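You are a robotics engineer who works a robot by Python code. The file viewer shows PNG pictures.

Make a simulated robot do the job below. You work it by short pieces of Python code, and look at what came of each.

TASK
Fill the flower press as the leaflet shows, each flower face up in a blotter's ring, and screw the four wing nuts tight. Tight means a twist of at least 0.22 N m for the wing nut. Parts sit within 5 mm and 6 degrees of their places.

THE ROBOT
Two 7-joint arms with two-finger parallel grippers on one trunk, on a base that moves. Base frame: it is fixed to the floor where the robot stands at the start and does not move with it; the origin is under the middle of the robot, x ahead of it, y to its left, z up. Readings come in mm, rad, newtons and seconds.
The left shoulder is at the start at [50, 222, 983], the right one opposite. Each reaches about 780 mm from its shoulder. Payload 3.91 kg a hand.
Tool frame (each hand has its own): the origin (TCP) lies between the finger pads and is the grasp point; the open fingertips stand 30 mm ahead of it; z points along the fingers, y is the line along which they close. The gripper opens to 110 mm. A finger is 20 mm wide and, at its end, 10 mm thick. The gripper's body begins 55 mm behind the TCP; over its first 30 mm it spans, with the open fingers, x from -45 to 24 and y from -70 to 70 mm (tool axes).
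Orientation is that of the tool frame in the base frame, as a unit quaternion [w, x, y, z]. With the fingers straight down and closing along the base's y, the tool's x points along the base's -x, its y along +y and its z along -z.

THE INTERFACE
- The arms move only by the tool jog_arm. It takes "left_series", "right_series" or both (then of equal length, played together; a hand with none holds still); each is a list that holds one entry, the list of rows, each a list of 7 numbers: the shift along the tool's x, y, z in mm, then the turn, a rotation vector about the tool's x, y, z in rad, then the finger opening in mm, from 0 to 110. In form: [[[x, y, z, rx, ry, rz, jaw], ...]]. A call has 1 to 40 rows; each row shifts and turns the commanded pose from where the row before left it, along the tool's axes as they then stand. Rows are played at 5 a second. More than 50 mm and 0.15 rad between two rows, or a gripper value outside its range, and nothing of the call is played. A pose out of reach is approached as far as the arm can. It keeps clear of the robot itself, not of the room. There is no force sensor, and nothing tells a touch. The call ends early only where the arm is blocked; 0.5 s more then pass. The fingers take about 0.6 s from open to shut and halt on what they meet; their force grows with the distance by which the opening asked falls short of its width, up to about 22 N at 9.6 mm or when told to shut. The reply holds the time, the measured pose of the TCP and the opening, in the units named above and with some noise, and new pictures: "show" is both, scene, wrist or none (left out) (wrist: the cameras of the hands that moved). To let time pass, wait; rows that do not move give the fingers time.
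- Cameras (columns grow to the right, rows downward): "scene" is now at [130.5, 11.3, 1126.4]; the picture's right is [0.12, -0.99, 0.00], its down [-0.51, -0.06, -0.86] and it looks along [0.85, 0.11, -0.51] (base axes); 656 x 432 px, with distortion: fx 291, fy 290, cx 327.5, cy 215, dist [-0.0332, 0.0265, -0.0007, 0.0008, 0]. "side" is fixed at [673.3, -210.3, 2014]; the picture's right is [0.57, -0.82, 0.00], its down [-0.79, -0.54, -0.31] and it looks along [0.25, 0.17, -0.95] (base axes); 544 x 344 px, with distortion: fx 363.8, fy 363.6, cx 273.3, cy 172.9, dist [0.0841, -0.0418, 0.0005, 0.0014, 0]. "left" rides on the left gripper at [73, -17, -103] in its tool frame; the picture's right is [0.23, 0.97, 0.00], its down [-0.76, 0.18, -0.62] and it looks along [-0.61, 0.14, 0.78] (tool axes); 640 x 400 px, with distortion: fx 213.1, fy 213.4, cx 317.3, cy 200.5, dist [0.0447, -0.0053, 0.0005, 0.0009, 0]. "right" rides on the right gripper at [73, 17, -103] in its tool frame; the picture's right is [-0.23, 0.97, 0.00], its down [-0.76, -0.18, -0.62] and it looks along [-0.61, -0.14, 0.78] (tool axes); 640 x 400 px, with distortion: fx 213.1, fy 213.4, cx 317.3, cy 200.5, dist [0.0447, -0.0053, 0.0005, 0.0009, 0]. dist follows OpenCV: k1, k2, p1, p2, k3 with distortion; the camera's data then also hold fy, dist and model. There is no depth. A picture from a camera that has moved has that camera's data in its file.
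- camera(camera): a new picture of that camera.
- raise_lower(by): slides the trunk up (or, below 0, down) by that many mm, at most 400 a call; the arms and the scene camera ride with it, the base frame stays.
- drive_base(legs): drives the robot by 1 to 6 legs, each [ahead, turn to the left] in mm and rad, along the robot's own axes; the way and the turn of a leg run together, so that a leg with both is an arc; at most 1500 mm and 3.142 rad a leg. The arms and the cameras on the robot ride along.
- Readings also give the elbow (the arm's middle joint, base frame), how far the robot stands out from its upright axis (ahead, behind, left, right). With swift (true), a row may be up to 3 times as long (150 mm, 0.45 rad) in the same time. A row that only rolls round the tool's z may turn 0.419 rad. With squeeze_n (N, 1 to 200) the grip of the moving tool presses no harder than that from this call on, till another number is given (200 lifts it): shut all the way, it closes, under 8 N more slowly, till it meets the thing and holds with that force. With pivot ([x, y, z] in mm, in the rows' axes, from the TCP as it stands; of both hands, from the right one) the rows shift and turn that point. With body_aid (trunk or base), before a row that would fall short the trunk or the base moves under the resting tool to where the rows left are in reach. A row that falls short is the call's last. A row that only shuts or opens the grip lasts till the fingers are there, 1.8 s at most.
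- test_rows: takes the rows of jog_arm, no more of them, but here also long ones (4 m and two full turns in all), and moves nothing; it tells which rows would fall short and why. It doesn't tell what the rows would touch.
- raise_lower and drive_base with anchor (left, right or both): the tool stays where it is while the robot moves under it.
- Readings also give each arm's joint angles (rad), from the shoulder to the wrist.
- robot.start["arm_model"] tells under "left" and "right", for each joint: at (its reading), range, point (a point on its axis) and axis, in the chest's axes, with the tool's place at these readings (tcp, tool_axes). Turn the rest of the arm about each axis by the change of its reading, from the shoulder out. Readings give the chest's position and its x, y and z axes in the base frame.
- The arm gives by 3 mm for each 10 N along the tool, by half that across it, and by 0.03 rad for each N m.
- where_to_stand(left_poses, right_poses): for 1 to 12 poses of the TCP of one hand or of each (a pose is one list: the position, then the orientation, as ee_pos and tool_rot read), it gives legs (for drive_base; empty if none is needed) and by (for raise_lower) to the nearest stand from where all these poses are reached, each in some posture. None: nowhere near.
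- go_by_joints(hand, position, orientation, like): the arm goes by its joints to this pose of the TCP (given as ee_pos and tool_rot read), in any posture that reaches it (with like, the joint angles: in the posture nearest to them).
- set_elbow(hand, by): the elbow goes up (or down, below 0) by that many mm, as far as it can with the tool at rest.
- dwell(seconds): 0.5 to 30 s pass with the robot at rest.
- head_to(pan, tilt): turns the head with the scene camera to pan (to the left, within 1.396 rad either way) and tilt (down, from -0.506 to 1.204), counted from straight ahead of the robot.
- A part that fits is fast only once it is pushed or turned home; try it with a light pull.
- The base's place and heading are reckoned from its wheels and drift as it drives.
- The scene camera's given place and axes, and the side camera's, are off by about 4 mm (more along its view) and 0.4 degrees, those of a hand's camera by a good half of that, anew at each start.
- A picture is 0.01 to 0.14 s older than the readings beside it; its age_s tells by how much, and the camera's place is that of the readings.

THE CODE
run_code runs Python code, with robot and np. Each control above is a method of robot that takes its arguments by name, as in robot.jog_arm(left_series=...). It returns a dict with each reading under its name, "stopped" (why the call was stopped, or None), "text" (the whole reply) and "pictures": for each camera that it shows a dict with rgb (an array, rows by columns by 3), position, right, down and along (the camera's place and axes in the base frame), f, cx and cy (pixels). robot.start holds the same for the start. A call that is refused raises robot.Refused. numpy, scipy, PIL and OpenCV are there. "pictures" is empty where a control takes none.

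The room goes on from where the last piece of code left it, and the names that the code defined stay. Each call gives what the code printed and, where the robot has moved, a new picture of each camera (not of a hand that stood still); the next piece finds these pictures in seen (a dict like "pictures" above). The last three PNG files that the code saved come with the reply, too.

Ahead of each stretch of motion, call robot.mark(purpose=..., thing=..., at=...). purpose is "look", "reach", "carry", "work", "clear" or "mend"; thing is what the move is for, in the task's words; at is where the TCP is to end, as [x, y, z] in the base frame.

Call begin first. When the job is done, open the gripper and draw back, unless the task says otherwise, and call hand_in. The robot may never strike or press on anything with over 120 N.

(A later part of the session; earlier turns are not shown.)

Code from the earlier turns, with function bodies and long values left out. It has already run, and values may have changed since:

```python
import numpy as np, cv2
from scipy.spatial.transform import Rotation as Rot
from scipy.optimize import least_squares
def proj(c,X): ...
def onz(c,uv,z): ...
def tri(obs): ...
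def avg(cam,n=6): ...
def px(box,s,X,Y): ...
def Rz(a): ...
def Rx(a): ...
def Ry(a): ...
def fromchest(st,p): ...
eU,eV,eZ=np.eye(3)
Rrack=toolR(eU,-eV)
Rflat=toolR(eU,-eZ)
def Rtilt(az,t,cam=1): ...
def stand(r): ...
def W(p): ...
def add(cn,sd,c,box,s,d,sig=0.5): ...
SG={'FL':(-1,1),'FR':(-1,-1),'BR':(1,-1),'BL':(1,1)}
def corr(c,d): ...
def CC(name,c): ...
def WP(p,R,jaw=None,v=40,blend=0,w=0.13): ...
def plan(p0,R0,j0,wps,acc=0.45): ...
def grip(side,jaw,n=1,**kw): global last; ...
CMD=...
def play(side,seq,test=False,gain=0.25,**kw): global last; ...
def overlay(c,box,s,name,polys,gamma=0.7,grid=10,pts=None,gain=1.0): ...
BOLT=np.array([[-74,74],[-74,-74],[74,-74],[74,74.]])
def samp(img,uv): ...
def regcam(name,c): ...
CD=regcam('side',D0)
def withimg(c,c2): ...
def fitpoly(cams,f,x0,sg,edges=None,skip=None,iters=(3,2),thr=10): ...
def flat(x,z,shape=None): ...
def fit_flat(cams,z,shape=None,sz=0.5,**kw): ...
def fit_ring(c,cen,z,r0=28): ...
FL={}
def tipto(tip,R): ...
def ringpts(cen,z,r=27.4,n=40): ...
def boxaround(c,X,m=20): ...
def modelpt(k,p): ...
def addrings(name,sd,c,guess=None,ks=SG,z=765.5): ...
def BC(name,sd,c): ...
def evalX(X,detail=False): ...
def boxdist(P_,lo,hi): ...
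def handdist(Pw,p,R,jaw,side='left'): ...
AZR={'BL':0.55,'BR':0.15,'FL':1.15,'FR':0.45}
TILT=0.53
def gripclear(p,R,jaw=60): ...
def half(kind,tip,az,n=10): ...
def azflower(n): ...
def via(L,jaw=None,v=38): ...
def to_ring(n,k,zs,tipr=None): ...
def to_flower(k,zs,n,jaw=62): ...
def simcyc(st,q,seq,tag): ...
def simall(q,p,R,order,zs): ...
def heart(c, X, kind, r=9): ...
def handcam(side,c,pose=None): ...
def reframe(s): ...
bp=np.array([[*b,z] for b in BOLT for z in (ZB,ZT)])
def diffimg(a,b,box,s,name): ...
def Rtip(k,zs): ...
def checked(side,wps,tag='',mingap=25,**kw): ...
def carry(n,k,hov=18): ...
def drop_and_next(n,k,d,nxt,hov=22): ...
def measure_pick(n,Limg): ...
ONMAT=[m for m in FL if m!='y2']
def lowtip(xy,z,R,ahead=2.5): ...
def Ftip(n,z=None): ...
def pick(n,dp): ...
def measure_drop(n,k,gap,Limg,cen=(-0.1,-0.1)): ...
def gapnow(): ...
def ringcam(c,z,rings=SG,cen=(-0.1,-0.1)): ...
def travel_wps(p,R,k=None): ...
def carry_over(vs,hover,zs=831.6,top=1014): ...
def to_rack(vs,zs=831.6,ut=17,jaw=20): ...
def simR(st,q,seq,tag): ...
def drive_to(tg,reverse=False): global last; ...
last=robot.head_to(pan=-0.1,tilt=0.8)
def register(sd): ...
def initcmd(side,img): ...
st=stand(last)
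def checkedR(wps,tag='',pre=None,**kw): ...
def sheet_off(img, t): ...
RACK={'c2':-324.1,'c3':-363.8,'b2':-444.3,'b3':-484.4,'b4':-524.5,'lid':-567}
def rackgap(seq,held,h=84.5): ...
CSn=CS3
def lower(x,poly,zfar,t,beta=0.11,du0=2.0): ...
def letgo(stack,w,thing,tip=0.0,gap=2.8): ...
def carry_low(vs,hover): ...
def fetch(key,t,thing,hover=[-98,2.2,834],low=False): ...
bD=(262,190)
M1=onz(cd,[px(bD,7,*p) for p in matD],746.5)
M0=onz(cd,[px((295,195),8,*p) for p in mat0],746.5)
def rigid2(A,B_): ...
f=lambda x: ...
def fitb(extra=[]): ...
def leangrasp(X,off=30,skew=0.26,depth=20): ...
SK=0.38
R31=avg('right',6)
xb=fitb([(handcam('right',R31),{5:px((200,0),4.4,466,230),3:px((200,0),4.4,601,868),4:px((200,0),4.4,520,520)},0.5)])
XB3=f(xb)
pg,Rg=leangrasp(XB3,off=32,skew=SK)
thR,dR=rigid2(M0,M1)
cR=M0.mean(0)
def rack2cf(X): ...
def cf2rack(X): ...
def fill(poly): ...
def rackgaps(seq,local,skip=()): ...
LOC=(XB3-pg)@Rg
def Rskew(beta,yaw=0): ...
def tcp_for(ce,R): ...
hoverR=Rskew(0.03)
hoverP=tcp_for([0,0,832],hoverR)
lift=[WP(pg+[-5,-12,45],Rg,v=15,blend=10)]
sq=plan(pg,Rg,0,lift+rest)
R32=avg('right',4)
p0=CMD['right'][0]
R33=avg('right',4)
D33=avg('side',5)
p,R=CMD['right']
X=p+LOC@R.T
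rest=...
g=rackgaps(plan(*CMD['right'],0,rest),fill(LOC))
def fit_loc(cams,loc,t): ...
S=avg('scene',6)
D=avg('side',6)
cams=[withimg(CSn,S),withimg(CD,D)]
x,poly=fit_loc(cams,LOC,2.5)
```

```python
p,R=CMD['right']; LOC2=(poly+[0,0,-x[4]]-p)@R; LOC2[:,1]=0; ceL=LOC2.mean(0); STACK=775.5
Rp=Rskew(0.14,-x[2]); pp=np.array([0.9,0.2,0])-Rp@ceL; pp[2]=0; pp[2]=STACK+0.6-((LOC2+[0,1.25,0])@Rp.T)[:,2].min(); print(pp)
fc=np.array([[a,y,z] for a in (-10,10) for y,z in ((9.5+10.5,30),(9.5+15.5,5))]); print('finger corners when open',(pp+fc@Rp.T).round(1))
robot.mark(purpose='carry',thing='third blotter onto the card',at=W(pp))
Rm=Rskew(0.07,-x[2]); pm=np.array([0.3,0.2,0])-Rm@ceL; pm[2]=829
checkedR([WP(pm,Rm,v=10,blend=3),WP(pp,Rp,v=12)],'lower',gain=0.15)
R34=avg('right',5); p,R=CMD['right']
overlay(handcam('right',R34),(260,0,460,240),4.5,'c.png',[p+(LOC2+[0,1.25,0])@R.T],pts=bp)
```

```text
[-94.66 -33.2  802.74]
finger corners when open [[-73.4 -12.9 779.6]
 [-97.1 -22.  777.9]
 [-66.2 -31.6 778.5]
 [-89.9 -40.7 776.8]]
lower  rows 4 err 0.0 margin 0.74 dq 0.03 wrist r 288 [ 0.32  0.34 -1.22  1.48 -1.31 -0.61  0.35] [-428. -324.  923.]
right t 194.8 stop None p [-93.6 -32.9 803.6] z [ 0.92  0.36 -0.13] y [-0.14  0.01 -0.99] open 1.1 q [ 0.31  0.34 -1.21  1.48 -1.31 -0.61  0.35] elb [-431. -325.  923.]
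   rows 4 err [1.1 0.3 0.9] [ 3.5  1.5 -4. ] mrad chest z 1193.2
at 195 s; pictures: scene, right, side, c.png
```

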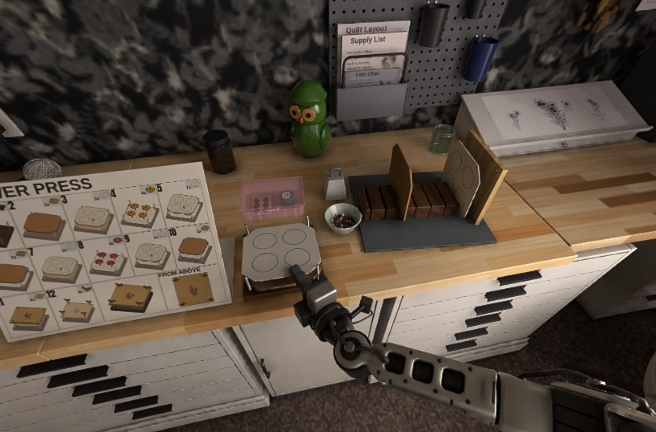

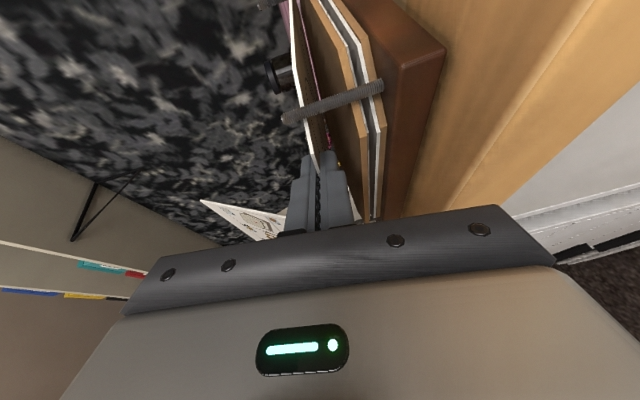

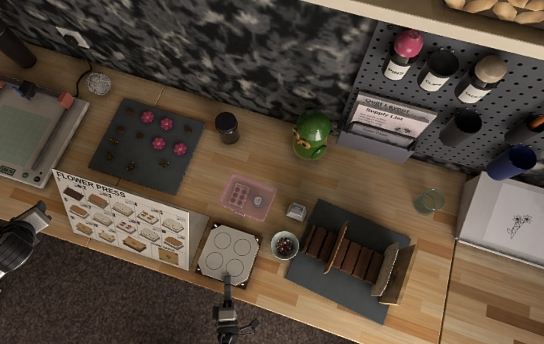

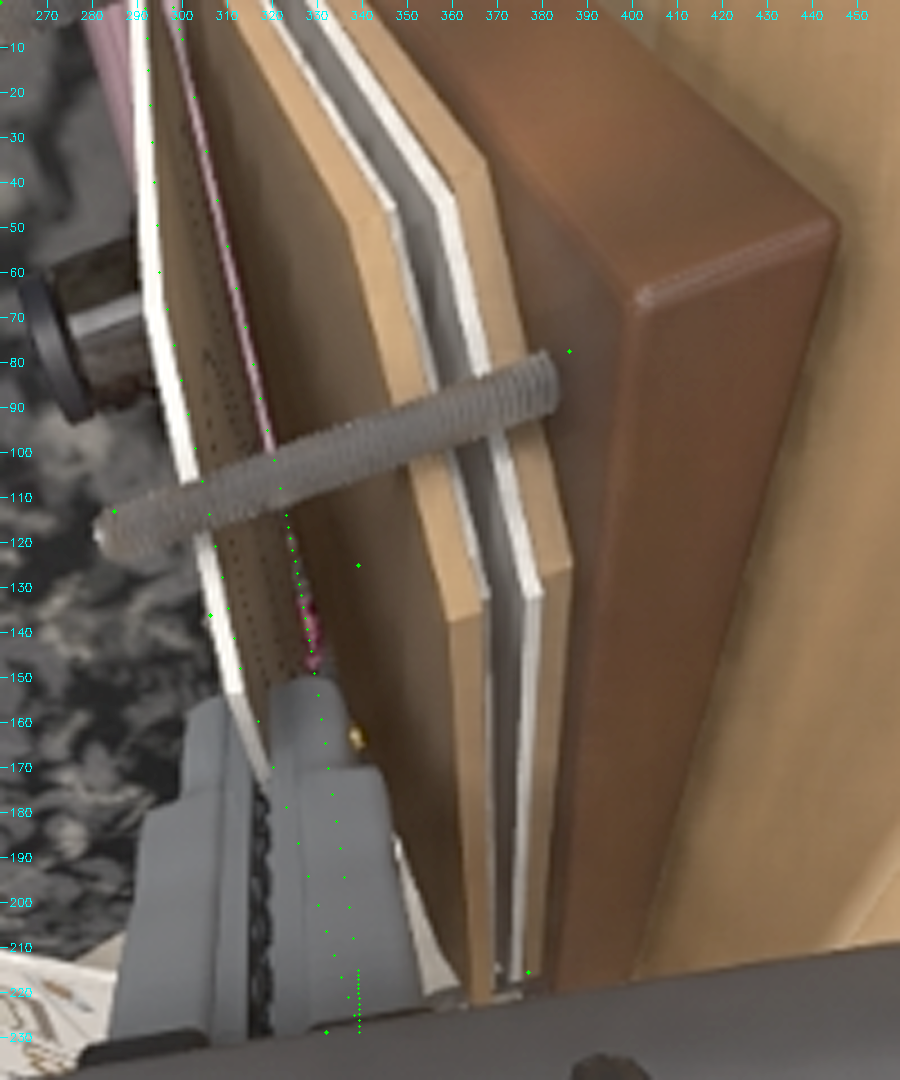

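```python
def release_gen(p,R,stack,w,zc,beta1=0.5,gap=2.8):
    hd=R[:,2]*[1,1,0]; hd/=np.linalg.norm(hd); ax=np.cross(eZ,hd); b0=np.arcsin(-R[2,2]); C=p+R@[0,w/2,zc]; seq=[(p,R,w)]*3
    for k,fr in enumerate([0.25,0.55,0.85,1.0]):
        b=b0+(beta1-b0)*fr; Rb=Rot.from_rotvec(ax*(b-b0)).as_matrix()@R
        zC=max(C[2],stack+gap+10.5*np.cos(b)+(30-zc)*np.sin(b)+10*abs(Rb[2,0]))
        seq.append((np.array([C[0],C[1],zC])-hd*[0,0,0.5,3][k]-Rb@[0,w/2,zc],Rb,w))
    p1=seq[-1][0]; L=(30-zc)*np.cos(beta1)+12
    for fr in (0.22,0.55,1.0): seq.append((p1-hd*L*fr+[0,0,0.1*L*fr],Rb,w))
    return seq
p,R=CMD['right']; robot.mark(purpose='clear',thing='third blotter',at=W(p+[-33,-13,15]))
play('right',release_gen(p,R,STACK,19,6),gain=0.15)
c_now=rack2cf([44,-363.8+2,812]); c_old=np.array([44,-363.8+2,812]); print(c_now,c_old)
Rpush=Rz(-0.03)@Rrack
t0_=c_now+[-30,11+8,0]
robot.mark(purpose='mend',thing='rack that slid',at=W(c_old+[-30,11,0]))
checkedR([WP([-150,-75,840],Rskew(0.3),blend=25),WP([-110,-220,830],Rx(0.35)@Rrack,0,blend=40),WP(t0_+[-45,4,3],Rpush,0,blend=20),WP(t0_,Rpush,0,v=18)],'to card')
R35=avg('right',4); S35=avg('scene',6);D35=avg('side',6)
x=fit_flat([withimg(CSn,S35),withimg(CD,D35)],778,sz=1.5)
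overlay(withimg(CSn,S35),(231,200,347,306),7,'a.png',[flat(x,778)],pts=bp)
```

```text
right t 197.5 stop None p [-124.1  -44.6  812.9] z [ 0.81  0.33 -0.48] y [-0.47 -0.12 -0.88] open 18.8 q [ 0.44  0.47 -1.31  1.81 -0.43 -0.83 -0.3 ] elb [-406. -363.  946.]
   rows 10 err [ 0.2  0.3 -1.1] [3.7 1.  2.3] mrad chest z 1193.2
[  52.52 -313.59  812.  ] [  44.  -361.8  812. ]
to card rows 19 err 0.0 margin 0.60 dq 0.18 wrist r 267 [ 0.63  0.57 -1.34  1.1  -1.35 -0.8  -0.66] [-374. -392.  985.]
right t 201.8 stop None p [  23.6 -294.4  812.4] z [ 1.   -0.03  0.  ] y [-0.03 -1.    0.  ] open 0.0 q [ 0.62  0.57 -1.33  1.1  -1.35 -0.79 -0.66] elb [-374. -393.  987.]
   rows 19 err [1.1 0.2 0.4] [-4.4 -0.7  4.6] mrad chest z 1193.9
scene u,v [-1.59 -2.49] yaw deg 1.36 size 0.71 z 778.06 med px 0.08
side u,v [ 0.59 -2.42] yaw deg 1.03 size 0.75 z 778.05 med px 0.06
all u,v [ 0.58 -2.25] yaw deg 1.19 size 1.05 z 775.47 med px 0.09
at 202 s; pictures: scene, right, side, a.png
```

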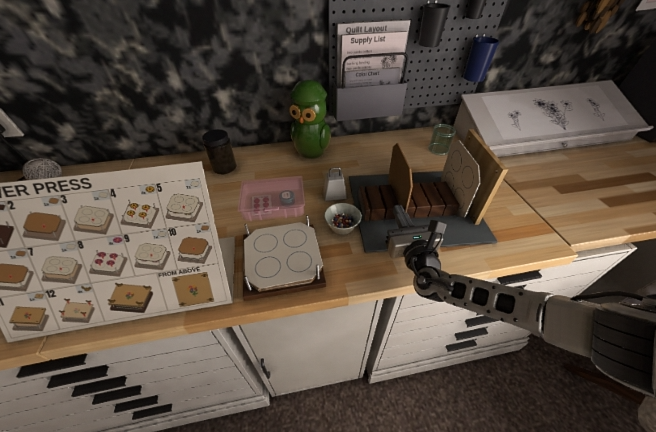

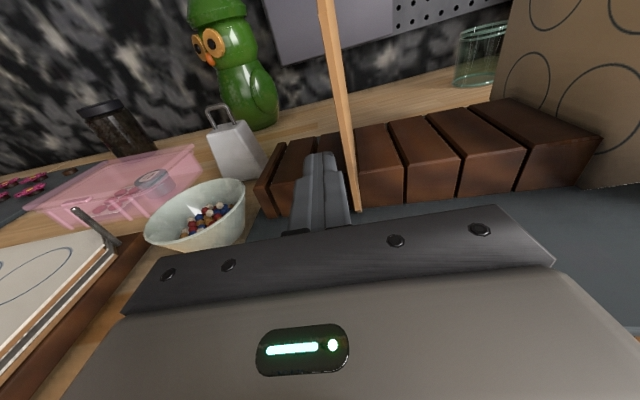

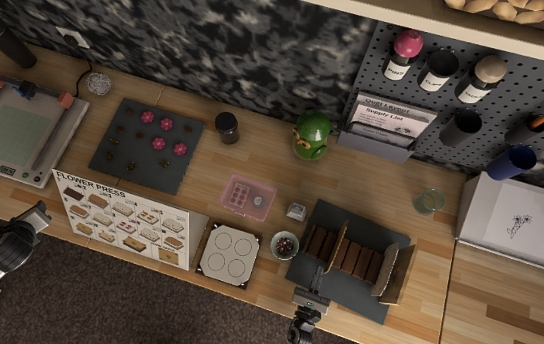

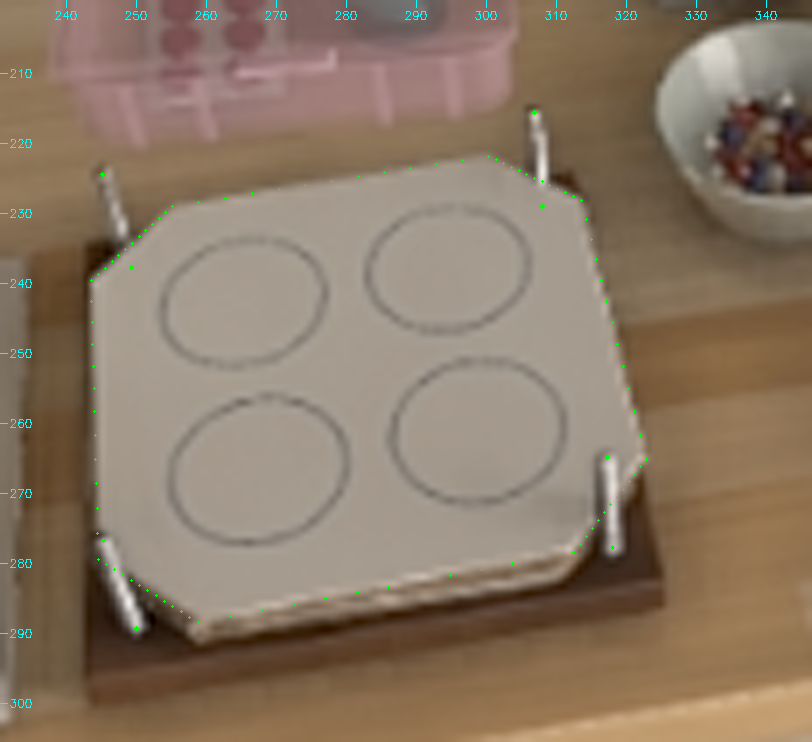

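```python
p,R=CMD['right']
checkedR([WP(p+[0,-8,0],R,v=6,blend=1e-3),WP(p+[-5,-51,0],R,v=7)],'push',gain=0.05)
D36=avg('side',8); S36=avg('scene',5)
cd=withimg(CD,D36)
overlay(cd,(262,190,440,330),7,'b.png',[M0])
```

```text
push   rows 8 err 0.0 margin 0.98 dq 0.02 wrist r 474 [ 0.64  0.65 -1.35  1.07 -1.44 -0.77 -0.5 ] [-382. -412.  997.]
right t 203.8 stop None p [  17.7 -341.4  813.2] z [ 1.   -0.02 -0.  ] y [-0.02 -1.   -0.  ] open 0.0 q [ 0.63  0.66 -1.35  1.08 -1.44 -0.77 -0.5 ] elb [-385. -413.  996.]
   rows 8 err [-0.   4.1  1.1] [ 2.7  1.4 12.2] mrad chest z 1193.9
at 204 s; pictures: scene, right, side, b.png
```

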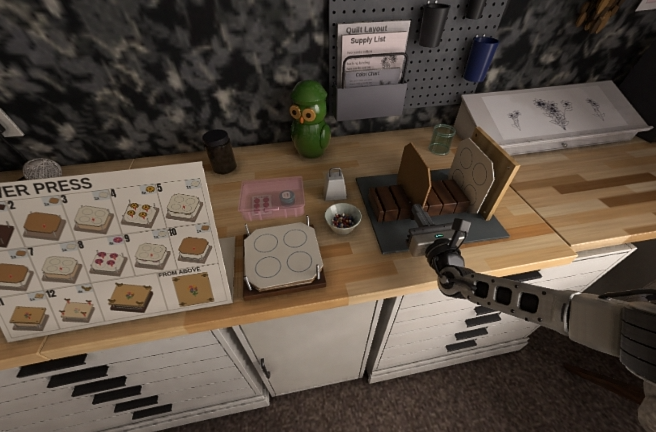

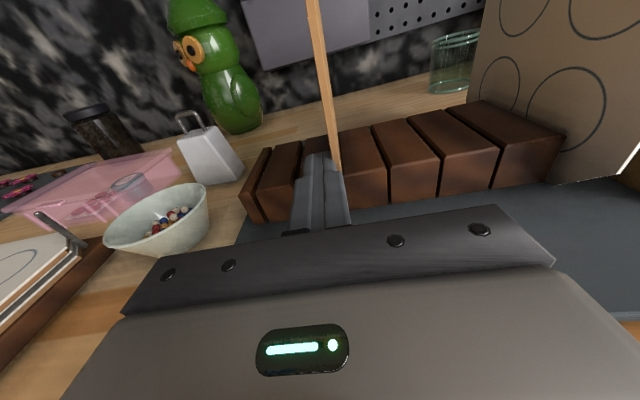

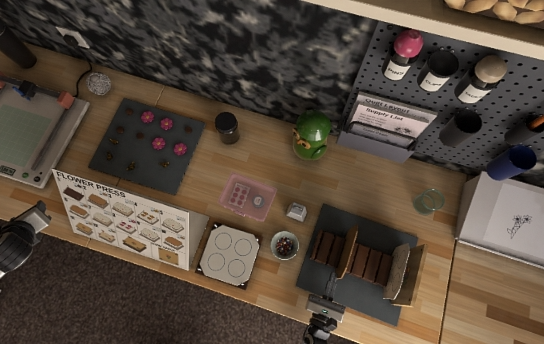

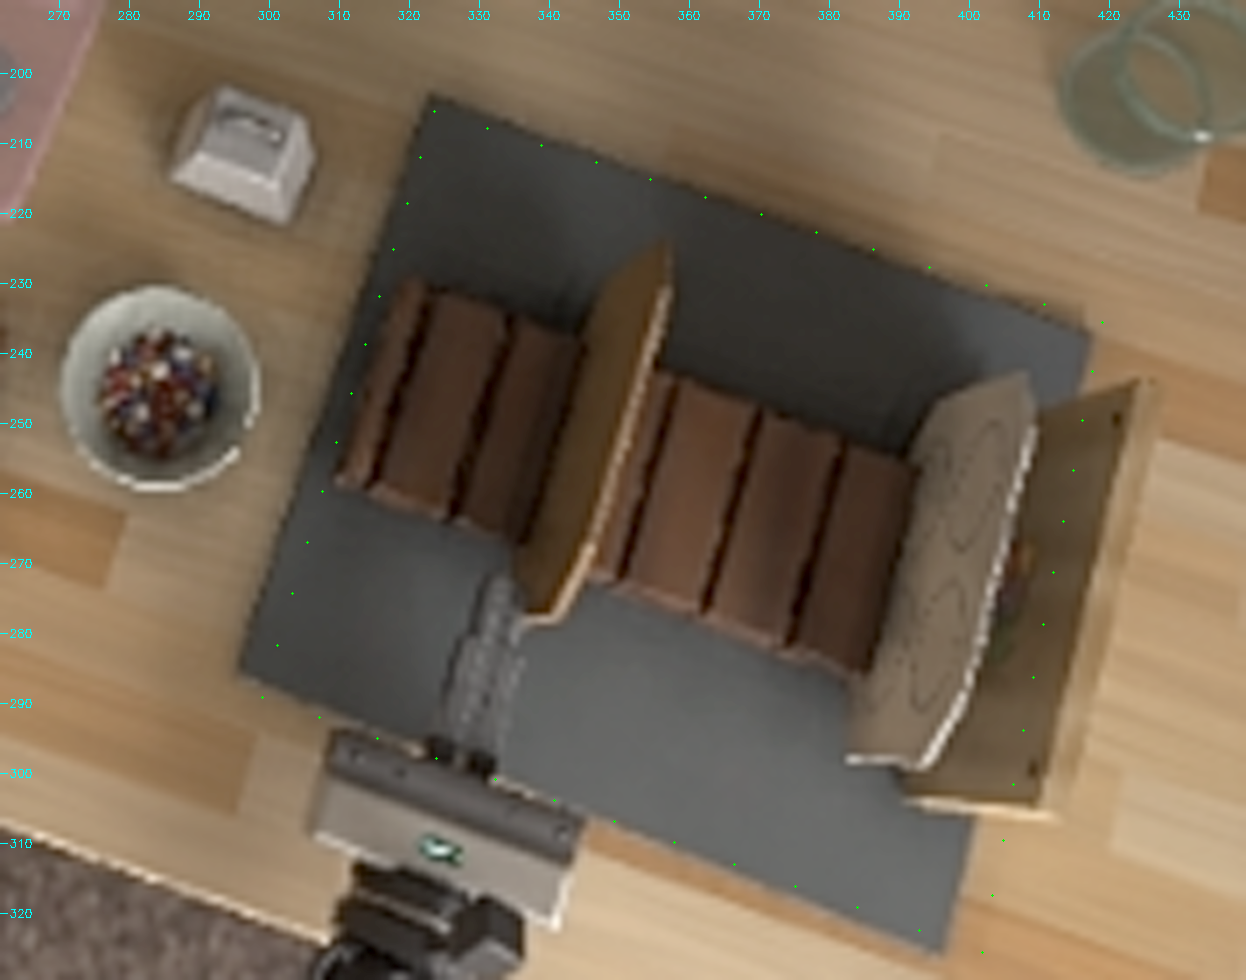

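```python
p,R=CMD['right']
robot.mark(purpose='clear',thing='rack',at=W([-120,-345,880]))
checkedR([WP(p+[-4,12,0],R,v=10,blend=5),WP(p+[-60,12,15],R,blend=25),WP([-120,-345,880],Rrack,22)],'park',gain=0.25)
D37=avg('side',8); cd=withimg(CD,D37)
M2=onz(cd,[px(bD,7,*p) for p in [(429,95),(1093,336),(944,954),(239,668)]],746.5); print('rack now',rigid2(M0,M2))
robot.mark(purpose='reach',thing='pink flowers',at=W([375,395,780]))
drive_to((-440,400,np.radians(-72.5)),reverse=True)
last=robot.head_to(pan=0.6,tilt=0.85)
S38=avg('scene',8); L38=avg('left',8)
c=CC('scene',S38); bx=boxaround(c,bp,25); print(bx)
overlay(c,bx,7,'a.png',[],pts=bp)
overlay(CC('left',L38),(40,50,280,230),5,'b.png',[],pts=np.array([FL[n] for n in ONMAT]),gamma=0.55)
```

```text
park   rows 7 err 0.0 margin 0.69 dq 0.19 wrist r 411 [ 0.4   1.11 -1.31  1.82 -1.29 -0.96 -0.79] [-480. -496. 1058.]
right t 206.2 stop None p [-119.6 -345.5  879.2] z [ 1.   -0.   -0.01] y [-0.   -1.   -0.01] open 22.3 q [ 0.41  1.12 -1.33  1.82 -1.28 -0.97 -0.79] elb [-477. -501. 1061.]
   rows 7 err [ 0.4 -0.5 -0.8] [ 5.   5.  -2.4] mrad chest z 1193.2
rack now (np.float64(-0.04222483085998982), array([0.5 , 9.17]))
[[0, -1.7203987136643857], [-419.1088177749256, 0], [0, 0.5558244846284461]]
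None [-426.94  394.03   -1.3  1192.6 ] 214.7
(259, 154, 398, 282)
at 216 s; pictures: scene, right, left, side, a.png, b.png
```

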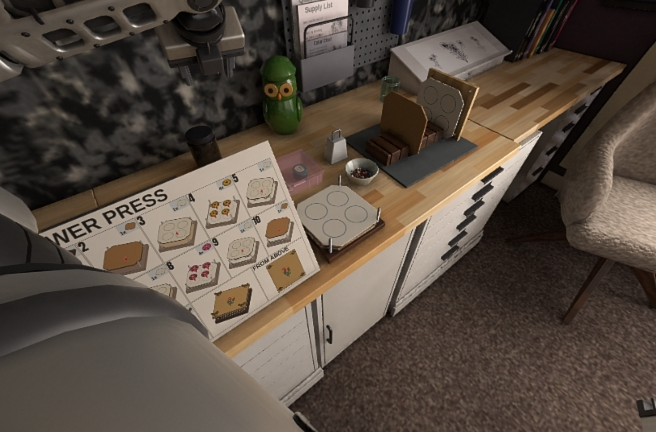

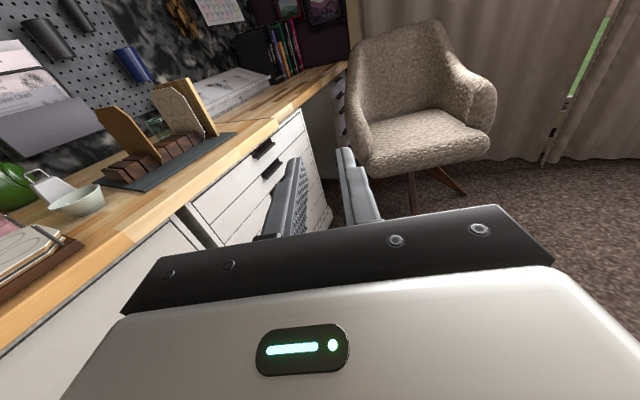

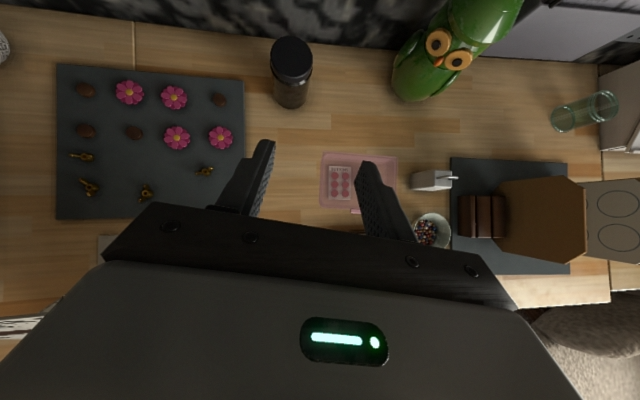

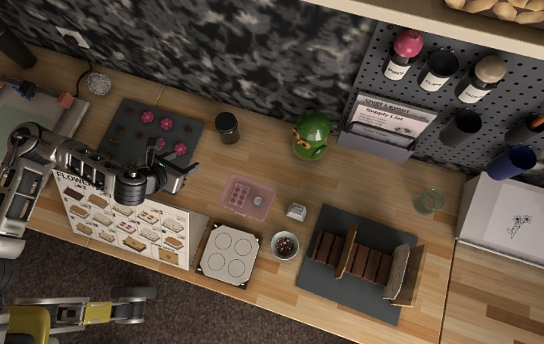

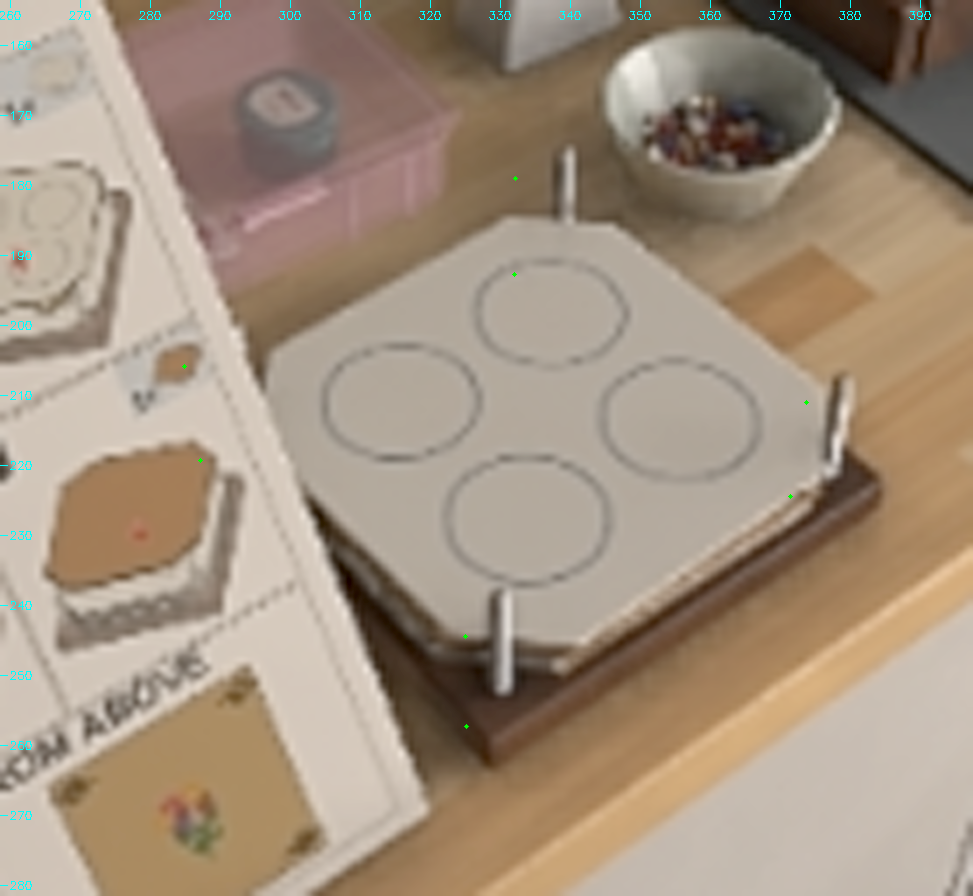

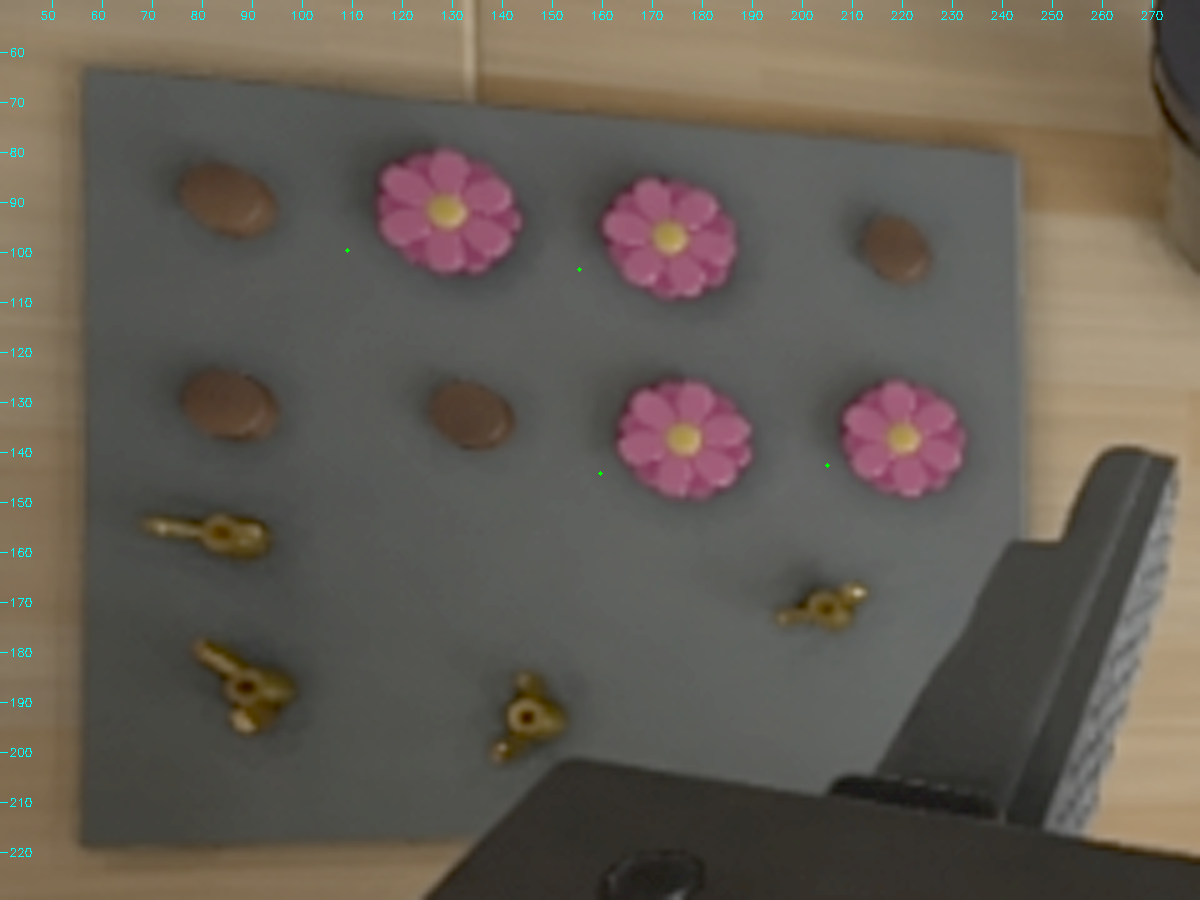

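```python
add('scene',4,S38,(259,154),7,dict(tBR=(569,152),tFR=(845,378),tFL=(502,593),tBL=(238,333),bFL=(503,687),cFL=(490,735),cFR=(881,485)))
add('left',4,L38,(40,50),5,dict(Fp1=(447,210),Fp2=(670,238),Fp3=(684,439),Fp4=(903,438),Nn1=(220,533),Nn2=(245,687),Nn3=(526,717),Nn4=(826,608)))
register(4); st=stand(last); initcmd('left',L38); CS4=regcam('scene',S38); print(fromchest(st,[50,222,0]))
STACK=777.3; BP=np.array([[*b,z] for b in BOLT for z in np.arange(778,808.1,3)])
D38=avg('side',8); RC={}
for k,g in SG.items():
    a=fit_ring(CS4,np.array(g)*35.+[0.5,-2.3],STACK); b=fit_ring(withimg(CD,D38),np.array(g)*35.+[0.5,-2.3],STACK); RC[k]=b[:2]
    print(k,a,b,tri([(CS4,proj(CS4,[*a[:2],STACK])[0]),(CD,proj(CD,[*b[:2],STACK])[0])])[0])
ORDER=[('p2','BR'),('p1','BL'),('p3','FR'),('p4','FL')]
h=half('f',Ftip('p2'),azflower('p2')); w0=[WP([300,330,1000],Rtilt(0.05,0.6),60,blend=60),WP(h[-1][0]+[-15,-5,70],h[-1][1],blend=30),WP(*h[-1],v=25)]
q=simcyc(st,last['left_joint angles'],plan(*CMD['left'],60,w0),'in'); simall(q,*h[-1],ORDER,STACK)
```

```text
stand frame [689.1767, -35.995, 0.2499] rms 0.66 max 2.1 view shifts [[-0.0, 0.1, -0.3], [0.2, -0.2, 0.0]]
stand [-442.58  399.33   -1.27 1192.6 ]
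left [ 163.45  155.11 1113.48]
[-215.81  418.29 1192.6 ]
FL [-35.62  32.47  27.37] [-34.59  32.09  27.42] [-34.76  32.09 776.28]
FR [-33.66 -37.75  27.48] [-32.94 -37.94  27.36] [-33.1  -38.01 776.71]
BR [ 36.25 -36.02  27.32] [ 36.9  -36.23  27.34] [ 36.81 -36.28 776.76]
BL [34.22 33.99 27.41] [35.22 33.66 27.38] [ 35.12  33.65 776.37]
in   rows 15 err 0.0 armgap 83/83 hand 113 bolt 288 margin 0.28 dq 0.15 [ 1.24  1.41 -2.28  0.9   1.6  -0.46 -1.89] [  79.  454. 1160.]
p2   rows 3 err 0.0 armgap 65/65 hand 215 bolt 313 margin 0.28 dq 0.09 [ 1.1   1.32 -2.28  0.79  1.78 -0.38 -1.96] [  78.  434. 1141.]
BR   rows 23 err 0.0 armgap 50/92 hand 51 bolt 16 margin 0.27 dq 0.17 [ 1.38  0.42 -2.09  0.96  1.26 -1.24 -0.96] [ -34.  190. 1129.]
p1   rows 25 err 0.0 armgap 51/65 hand 52 bolt 16 margin 0.07 dq 0.34 [ 1.05  1.35 -2.45  0.74  2.21 -0.31 -2.16] [  77.  448. 1141.]
BL   rows 24 err 0.0 armgap 52/76 hand 29 bolt 31 margin 0.05 dq 0.32 [ 1.44  0.51 -2.18  1.13  1.42 -1.34 -0.58] [ -10.  207. 1147.]
p3   rows 21 err 0.0 armgap 50/54 hand 30 bolt 40 margin 0.06 dq 0.18 [ 1.5   1.55 -2.51  1.34  0.92 -0.55 -1.23] [  73.  491. 1175.]
FR   rows 24 err 0.0 armgap 50/124 hand 54 bolt 26 margin 0.09 dq 0.12 [ 1.36  0.23 -2.1   0.83  1.43 -1.4  -0.7 ] [ -81.  162. 1122.]
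p4   rows 21 err 0.0 armgap 50/57 hand 51 bolt 32 margin 0.12 dq 0.13 [ 1.45  1.37 -2.45  1.26  1.   -0.53 -1.33] [  81.  440. 1169.]
FL   rows 23 err 0.0 armgap 50/97 hand 54 bolt 10 margin 0.13 dq 0.19 [ 1.36  0.37 -2.06  0.9   1.68 -1.53 -0.18] [ -46.  183. 1124.]
at 216 s; pictures: none, as the robot has not moved
```

```python
STACK=777.0
def ringcam(c,z):
    for rg in (3.0,2.0):
        pts=[]
        for ce in RC.values():
            for t in np.linspace(0,2*np.pi,48,endpoint=False):
                rr=np.arange(27.4-rg,27.4+rg,0.1); X=np.c_[ce[0]+rr*np.cos(t),ce[1]+rr*np.sin(t),np.full(len(rr),z)]; uv=proj(c,X)
                if uv.min()<2 or uv[:,0].max()>637 or uv[:,1].max()>397: continue
                col=samp(c['rgb'],uv); pr=col.mean(1); e=np.r_[col[:2],col[-2:]]; bg=e.mean()
                if bg<70 or np.ptp(e.mean(1))>0.2*bg or np.ptp(e,axis=1).max()>0.25*bg or pr.min()>0.85*bg: continue
                w=np.clip(bg-pr-0.4*(bg-pr.min()),0,None); pts.append((ce,(uv*w[:,None]).sum(0)/w.sum()))
        if len(pts)<5: continue
        ce=np.array([p[0] for p in pts]); uv=np.array([p[1] for p in pts]); sg=np.array([2,2,2,.003,.003,.003])
        s=least_squares(lambda y:np.r_[(np.linalg.norm(onz(corr(c,y*sg),uv,z)[:,:2]-ce,axis=1)-27.4)/0.25,y],np.zeros(6),loss='cauchy')
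        c=corr(c,s.x*sg)
    return c,len(pts)
def goal(k): return 0.6*RC[k]+0.4*np.array(SG[k])*35.
def Rtip(k,zs): return lowtip(goal(k),zs+3.0,Rtilt(AZR[k],TILT))
def Ftip(n,z=None): return lowtip(FL[n][:2],748.5 if z is None else z,Rtilt(azflower(n),TILT))
def measure_drop(n,k,gap,Limg):
    c0=handcam('left',Limg); c,npts=ringcam(c0,STACK); p,R=CMD['left']; dz=(c['position']-c0['position'])
    corner=(p+R@[-9.5,0,29.5])[2]+dz[2]; zh=corner+gap+4
    X=onz(c,heart(c,[*goal(k),zh],n[0]),zh); d=np.r_[goal(k)-X[:2],STACK+3.2-corner]
    print('ring pts',npts,'cam shift',dz.round(1),'heart',X.round(1),'move',d.round(1)); return d
n='p2'; h=half('f',Ftip(n),azflower(n)); robot.mark(purpose='reach',thing='pink flower',at=W(tipto(Ftip(n),h[-1][1])))
checked('left',[WP([300,330,1000],Rtilt(0.05,0.6),60,blend=60),WP(h[-1][0]+[-15,-5,70],h[-1][1],blend=30),WP(*h[-1],v=25)],'in')
dp=measure_pick(n,avg('left',5))
gap=pick(n,dp); print('gap',gapnow())
carry(n,'BR')
L39=avg('left',5); d=measure_drop(n,'BR',gap,L39)
overlay(handcam('left',L39),(130,20,500,260),3.2,'a.png',[ringpts(ce,STACK) for ce in RC.values()],pts=bp,gamma=0.7,grid=20)
```

```text
in   rows 15 err 0.0 armgap 84/84 hand 113 bolt 288 margin 0.29 dq 0.15 [ 1.24  1.41 -2.28  0.9   1.59 -0.46 -1.89] [  79.  455. 1161.]
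left t 219.8 stop None p [374.4 392.2 804.9] z [ 0.5   0.1  -0.86] y [ 0.18 -0.98 -0.  ] open 59.3 q [ 1.15  1.43 -2.14  0.9   1.54 -0.49 -1.89] elb [  79.  454. 1158.]
   rows 15 err [ 1.3 -1.2  0.7] [ 2.9 -2.7 -5.4] mrad chest z 1191.2
['p1', 'p2'] cam shift [ 0.5  0.2 -0.2] res 0.1 aim shift [-0.4 -0.2  0.2]
down rows 3 err 0.0 armgap 64/64 hand 215 bolt 313 margin 0.41 dq 0.06 [ 1.03  1.34 -2.15  0.8   1.7  -0.41 -1.94] [  77.  440. 1140.]
left t 220.8 stop None p [372.4 392.1 779.4] z [ 0.5   0.1  -0.86] y [ 0.18 -0.98 -0.  ] open 59.3 q [ 1.04  1.35 -2.14  0.82  1.66 -0.42 -1.91] elb [  77.  441. 1139.]
   rows 3 err [-0.3 -1.1 -0. ] [ 2.9 -2.7 -5.4] mrad chest z 1191.2
left t 222.2 stop None p [372.5 392.3 779.5] z [ 0.5   0.1  -0.86] y [ 0.18 -0.98 -0.  ] open 45.5 q [ 1.04  1.35 -2.14  0.82  1.66 -0.42 -1.91] elb [  77.  441. 1139.]
flower bottom over finger corner 2.6
gap 66
BR   rows 23 err 0.0 armgap 49/86 hand 51 bolt 34 margin 0.43 dq 0.15 [ 1.35  0.47 -1.93  1.01  1.15 -1.34 -0.98] [ -23.  200. 1127.]
left t 227.2 stop None p [ 27.9 -38.1 829.9] z [ 0.5   0.08 -0.86] y [ 0.16 -0.99  0.  ] open 45.9 q [ 1.33  0.47 -1.88  1.01  1.11 -1.36 -0.99] elb [ -24.  200. 1121.]
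   rows 23 err [ 1.1 -0.9  1.2] [ 0.1 -1.1  7.1] mrad chest z 1194.7
ring pts 68 cam shift [0.4 0.5 1.1] heart [ 38.3 -35.2 806.4] move [ -2.2  -0.5 -19.7]
at 227 s; pictures: scene, left, side, a.png
```

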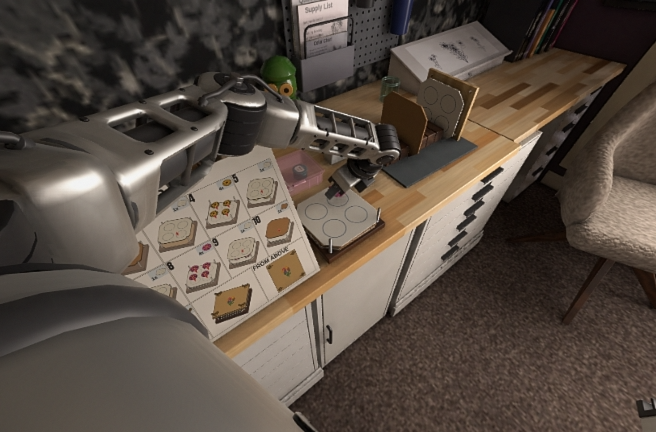

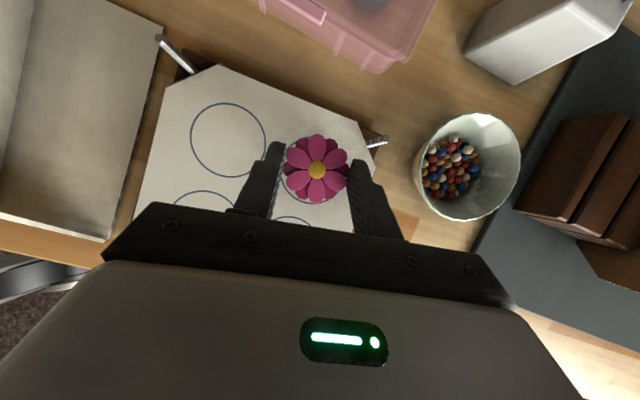

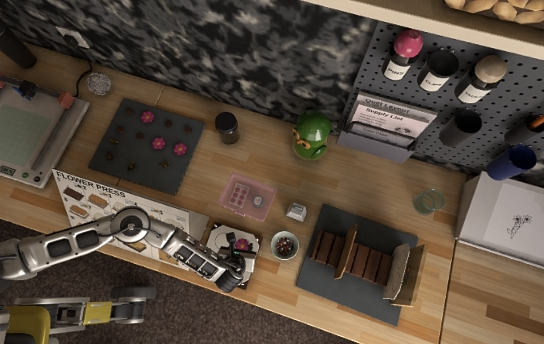

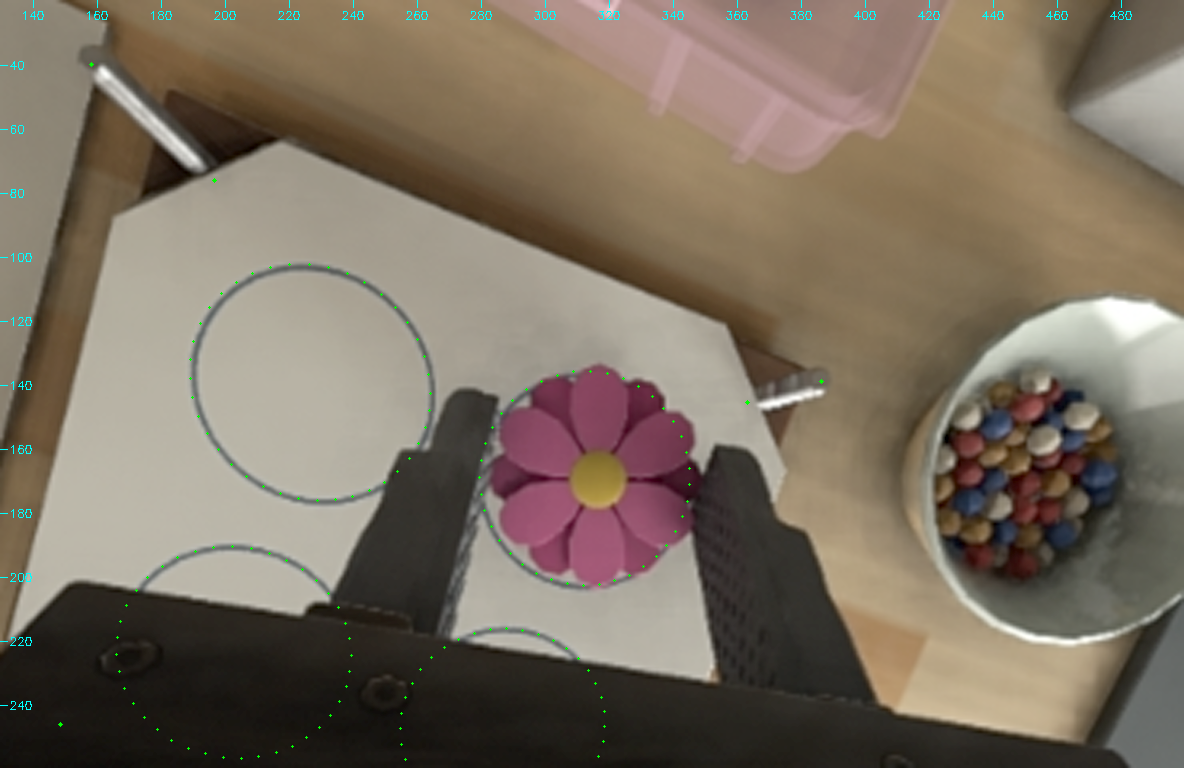

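```python
print(d, ORDER, ONMAT)
drop_and_next('p2','BR',d,'p1')
dp=measure_pick('p1',avg('left',5))
print(dp)
```

```text
[ -2.16  -0.49 -19.66] [('p2', 'BR'), ('p1', 'BL'), ('p3', 'FR'), ('p4', 'FL')] ['p3', 'p4', 'p1']
left t 228.3 stop None p [ 26.1 -37.7 809.1] z [ 0.5   0.08 -0.86] y [ 0.15 -0.99 -0.  ] open 45.9 q [ 1.28  0.44 -1.87  0.94  1.1  -1.32 -1.  ] elb [ -32.  198. 1110.]
   rows 4 err [ 1.2  0.1 -0.2] [ 1.  -2.8  1.4] mrad chest z 1194.7
left t 229.1 stop None p [ 26.2 -39.  808.7] z [ 0.5   0.08 -0.86] y [ 0.15 -0.99  0.  ] open 56.6 q [ 1.28  0.44 -1.87  0.94  1.1  -1.32 -1.  ] elb [ -32.  196. 1106.]
p1   rows 24 err 0.0 armgap 50/84 hand 51 bolt 17 margin 0.33 dq 0.20 [ 1.08  1.48 -2.23  0.85  1.79 -0.41 -1.97] [  75.  477. 1162.]
left t 234.3 stop None p [377.1 472.4 804.8] z [ 0.48  0.16 -0.86] y [ 0.31 -0.95 -0.  ] open 59.4 q [ 1.    1.48 -2.14  0.85  1.79 -0.41 -1.98] elb [  78.  479. 1164.]
   rows 24 err [-0.1  1.6  0.6] [ 1.8  3.1 -5.8] mrad chest z 1194.8
['p1'] cam shift [-0.7  0.9 -0.1] res 0.1 aim shift [ 0.7 -1.   0.1]
[ 0.71 -0.98  0.12]
at 234 s; pictures: scene, left, side
```

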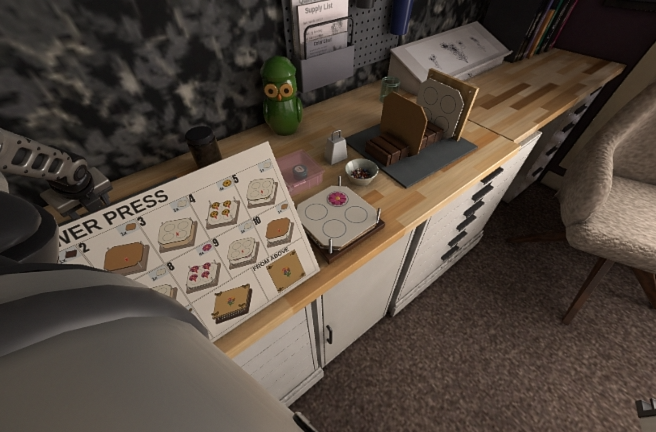

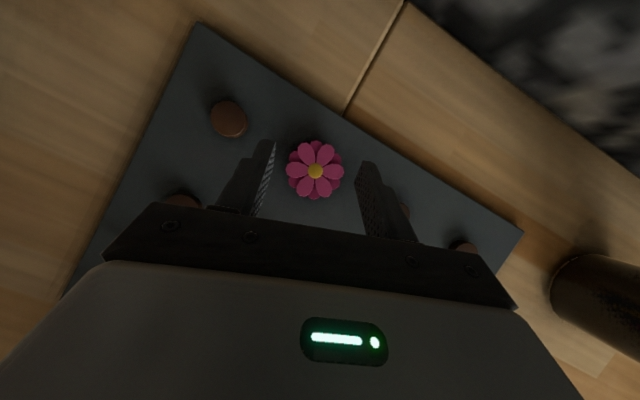

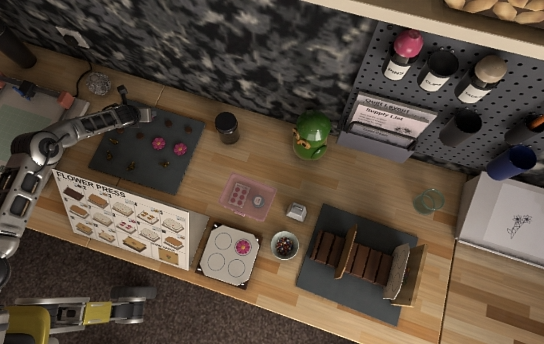

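```python
gap=pick('p1',dp); print('gap',gap)
carry('p1','BL')
d=measure_drop('p1','BL',gap,avg('left',5)); print(d)
```

```text
down rows 3 err 0.0 armgap 63/63 hand 222 bolt 374 margin 0.41 dq 0.09 [ 0.87  1.38 -2.14  0.73  2.   -0.36 -2.08] [  75.  460. 1138.]
left t 235.6 stop None p [379.5 469.2 779.4] z [ 0.48  0.16 -0.86] y [ 0.32 -0.95 -0.  ] open 59.4 q [ 0.85  1.38 -2.12  0.72  2.02 -0.36 -2.1 ] elb [  72.  458. 1136.]
   rows 3 err [ 1.7 -0.7  0.1] [-0.8  2.5  4. ] mrad chest z 1194.7
left t 236.7 stop None p [379.5 469.1 779.3] z [ 0.48  0.16 -0.86] y [ 0.32 -0.95 -0.  ] open 46.0 q [ 0.85  1.37 -2.12  0.72  2.02 -0.36 -2.1 ] elb [  72.  458. 1136.]
flower bottom over finger corner 2.6
gap 2.586598019395751
BL   rows 24 err 0.0 armgap 50/66 hand 31 bolt 37 margin 0.41 dq 0.23 [ 1.3   0.61 -1.83  1.18  1.18 -1.53 -0.63] [   5.  231. 1121.]
left t 241.9 stop None p [ 26.1  28.2 830.9] z [ 0.43  0.26 -0.86] y [ 0.52 -0.85  0.  ] open 46.3 q [ 1.27  0.61 -1.75  1.19  1.13 -1.57 -0.64] elb [   6.  234. 1114.]
   rows 24 err [-1.  -1.   2.2] [-3.2 -1.9 -2.5] mrad chest z 1191.4
ring pts 23 cam shift [-0.5 -0.8  1. ] heart [ 34.1  33.  806.6] move [  1.    1.2 -19.8]
[  1.01   1.24 -19.82]
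at 242 s; pictures: scene, left, side
```

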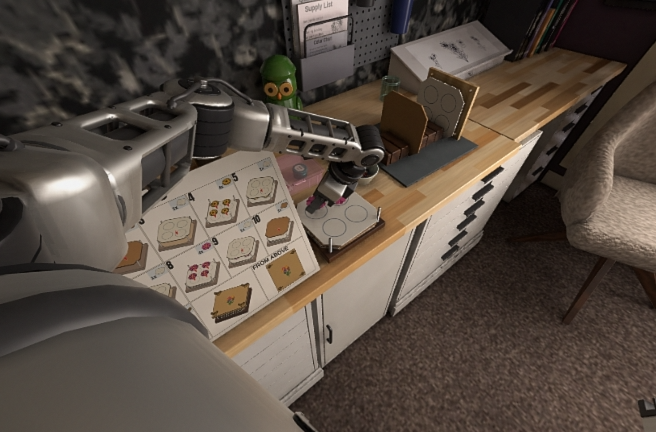

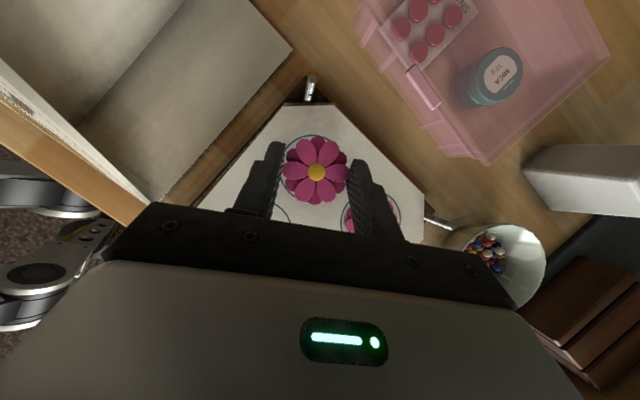

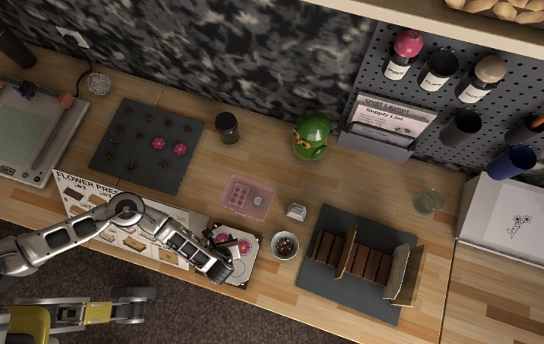

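```python
drop_and_next('p1','BL',d,'p3')
dp=measure_pick('p3',avg('left',5))
print(dp)
```

```text
left t 243.3 stop None p [ 29.6  31.3 809. ] z [ 0.43  0.26 -0.86] y [ 0.52 -0.85  0.  ] open 46.3 q [ 1.23  0.6  -1.76  1.14  1.11 -1.52 -0.64] elb [   2.  232. 1101.]
   rows 4 err [ 1.7  1.  -0.4] [-2.4 -1.4 -1.9] mrad chest z 1191.4
left t 244.1 stop None p [ 29.6  31.3 808.9] z [ 0.43  0.26 -0.86] y [ 0.52 -0.85  0.  ] open 56.9 q [ 1.23  0.6  -1.76  1.14  1.11 -1.52 -0.64] elb [   2.  232. 1101.]
p3   rows 21 err 0.0 armgap 48/61 hand 29 bolt 38 margin 0.38 dq 0.14 [ 1.14  1.64 -2.04  1.42  0.93 -0.64 -1.34] [  67.  513. 1185.]
left t 248.8 stop None p [290.6 390.6 803.4] z [ 0.5   0.09 -0.86] y [ 0.18 -0.98  0.  ] open 60.1 q [ 1.05  1.64 -1.94  1.42  0.93 -0.64 -1.33] elb [  70.  512. 1184.]
   rows 21 err [ 0.1  0.7 -0.8] [-1.  -4.5  6.7] mrad chest z 1190.8
['p3'] cam shift [-0.4  1.3 -0.1] res 0.1 aim shift [ 0.4 -1.4  0.1]
[ 0.38 -1.37  0.14]
at 249 s; pictures: scene, left, side
```

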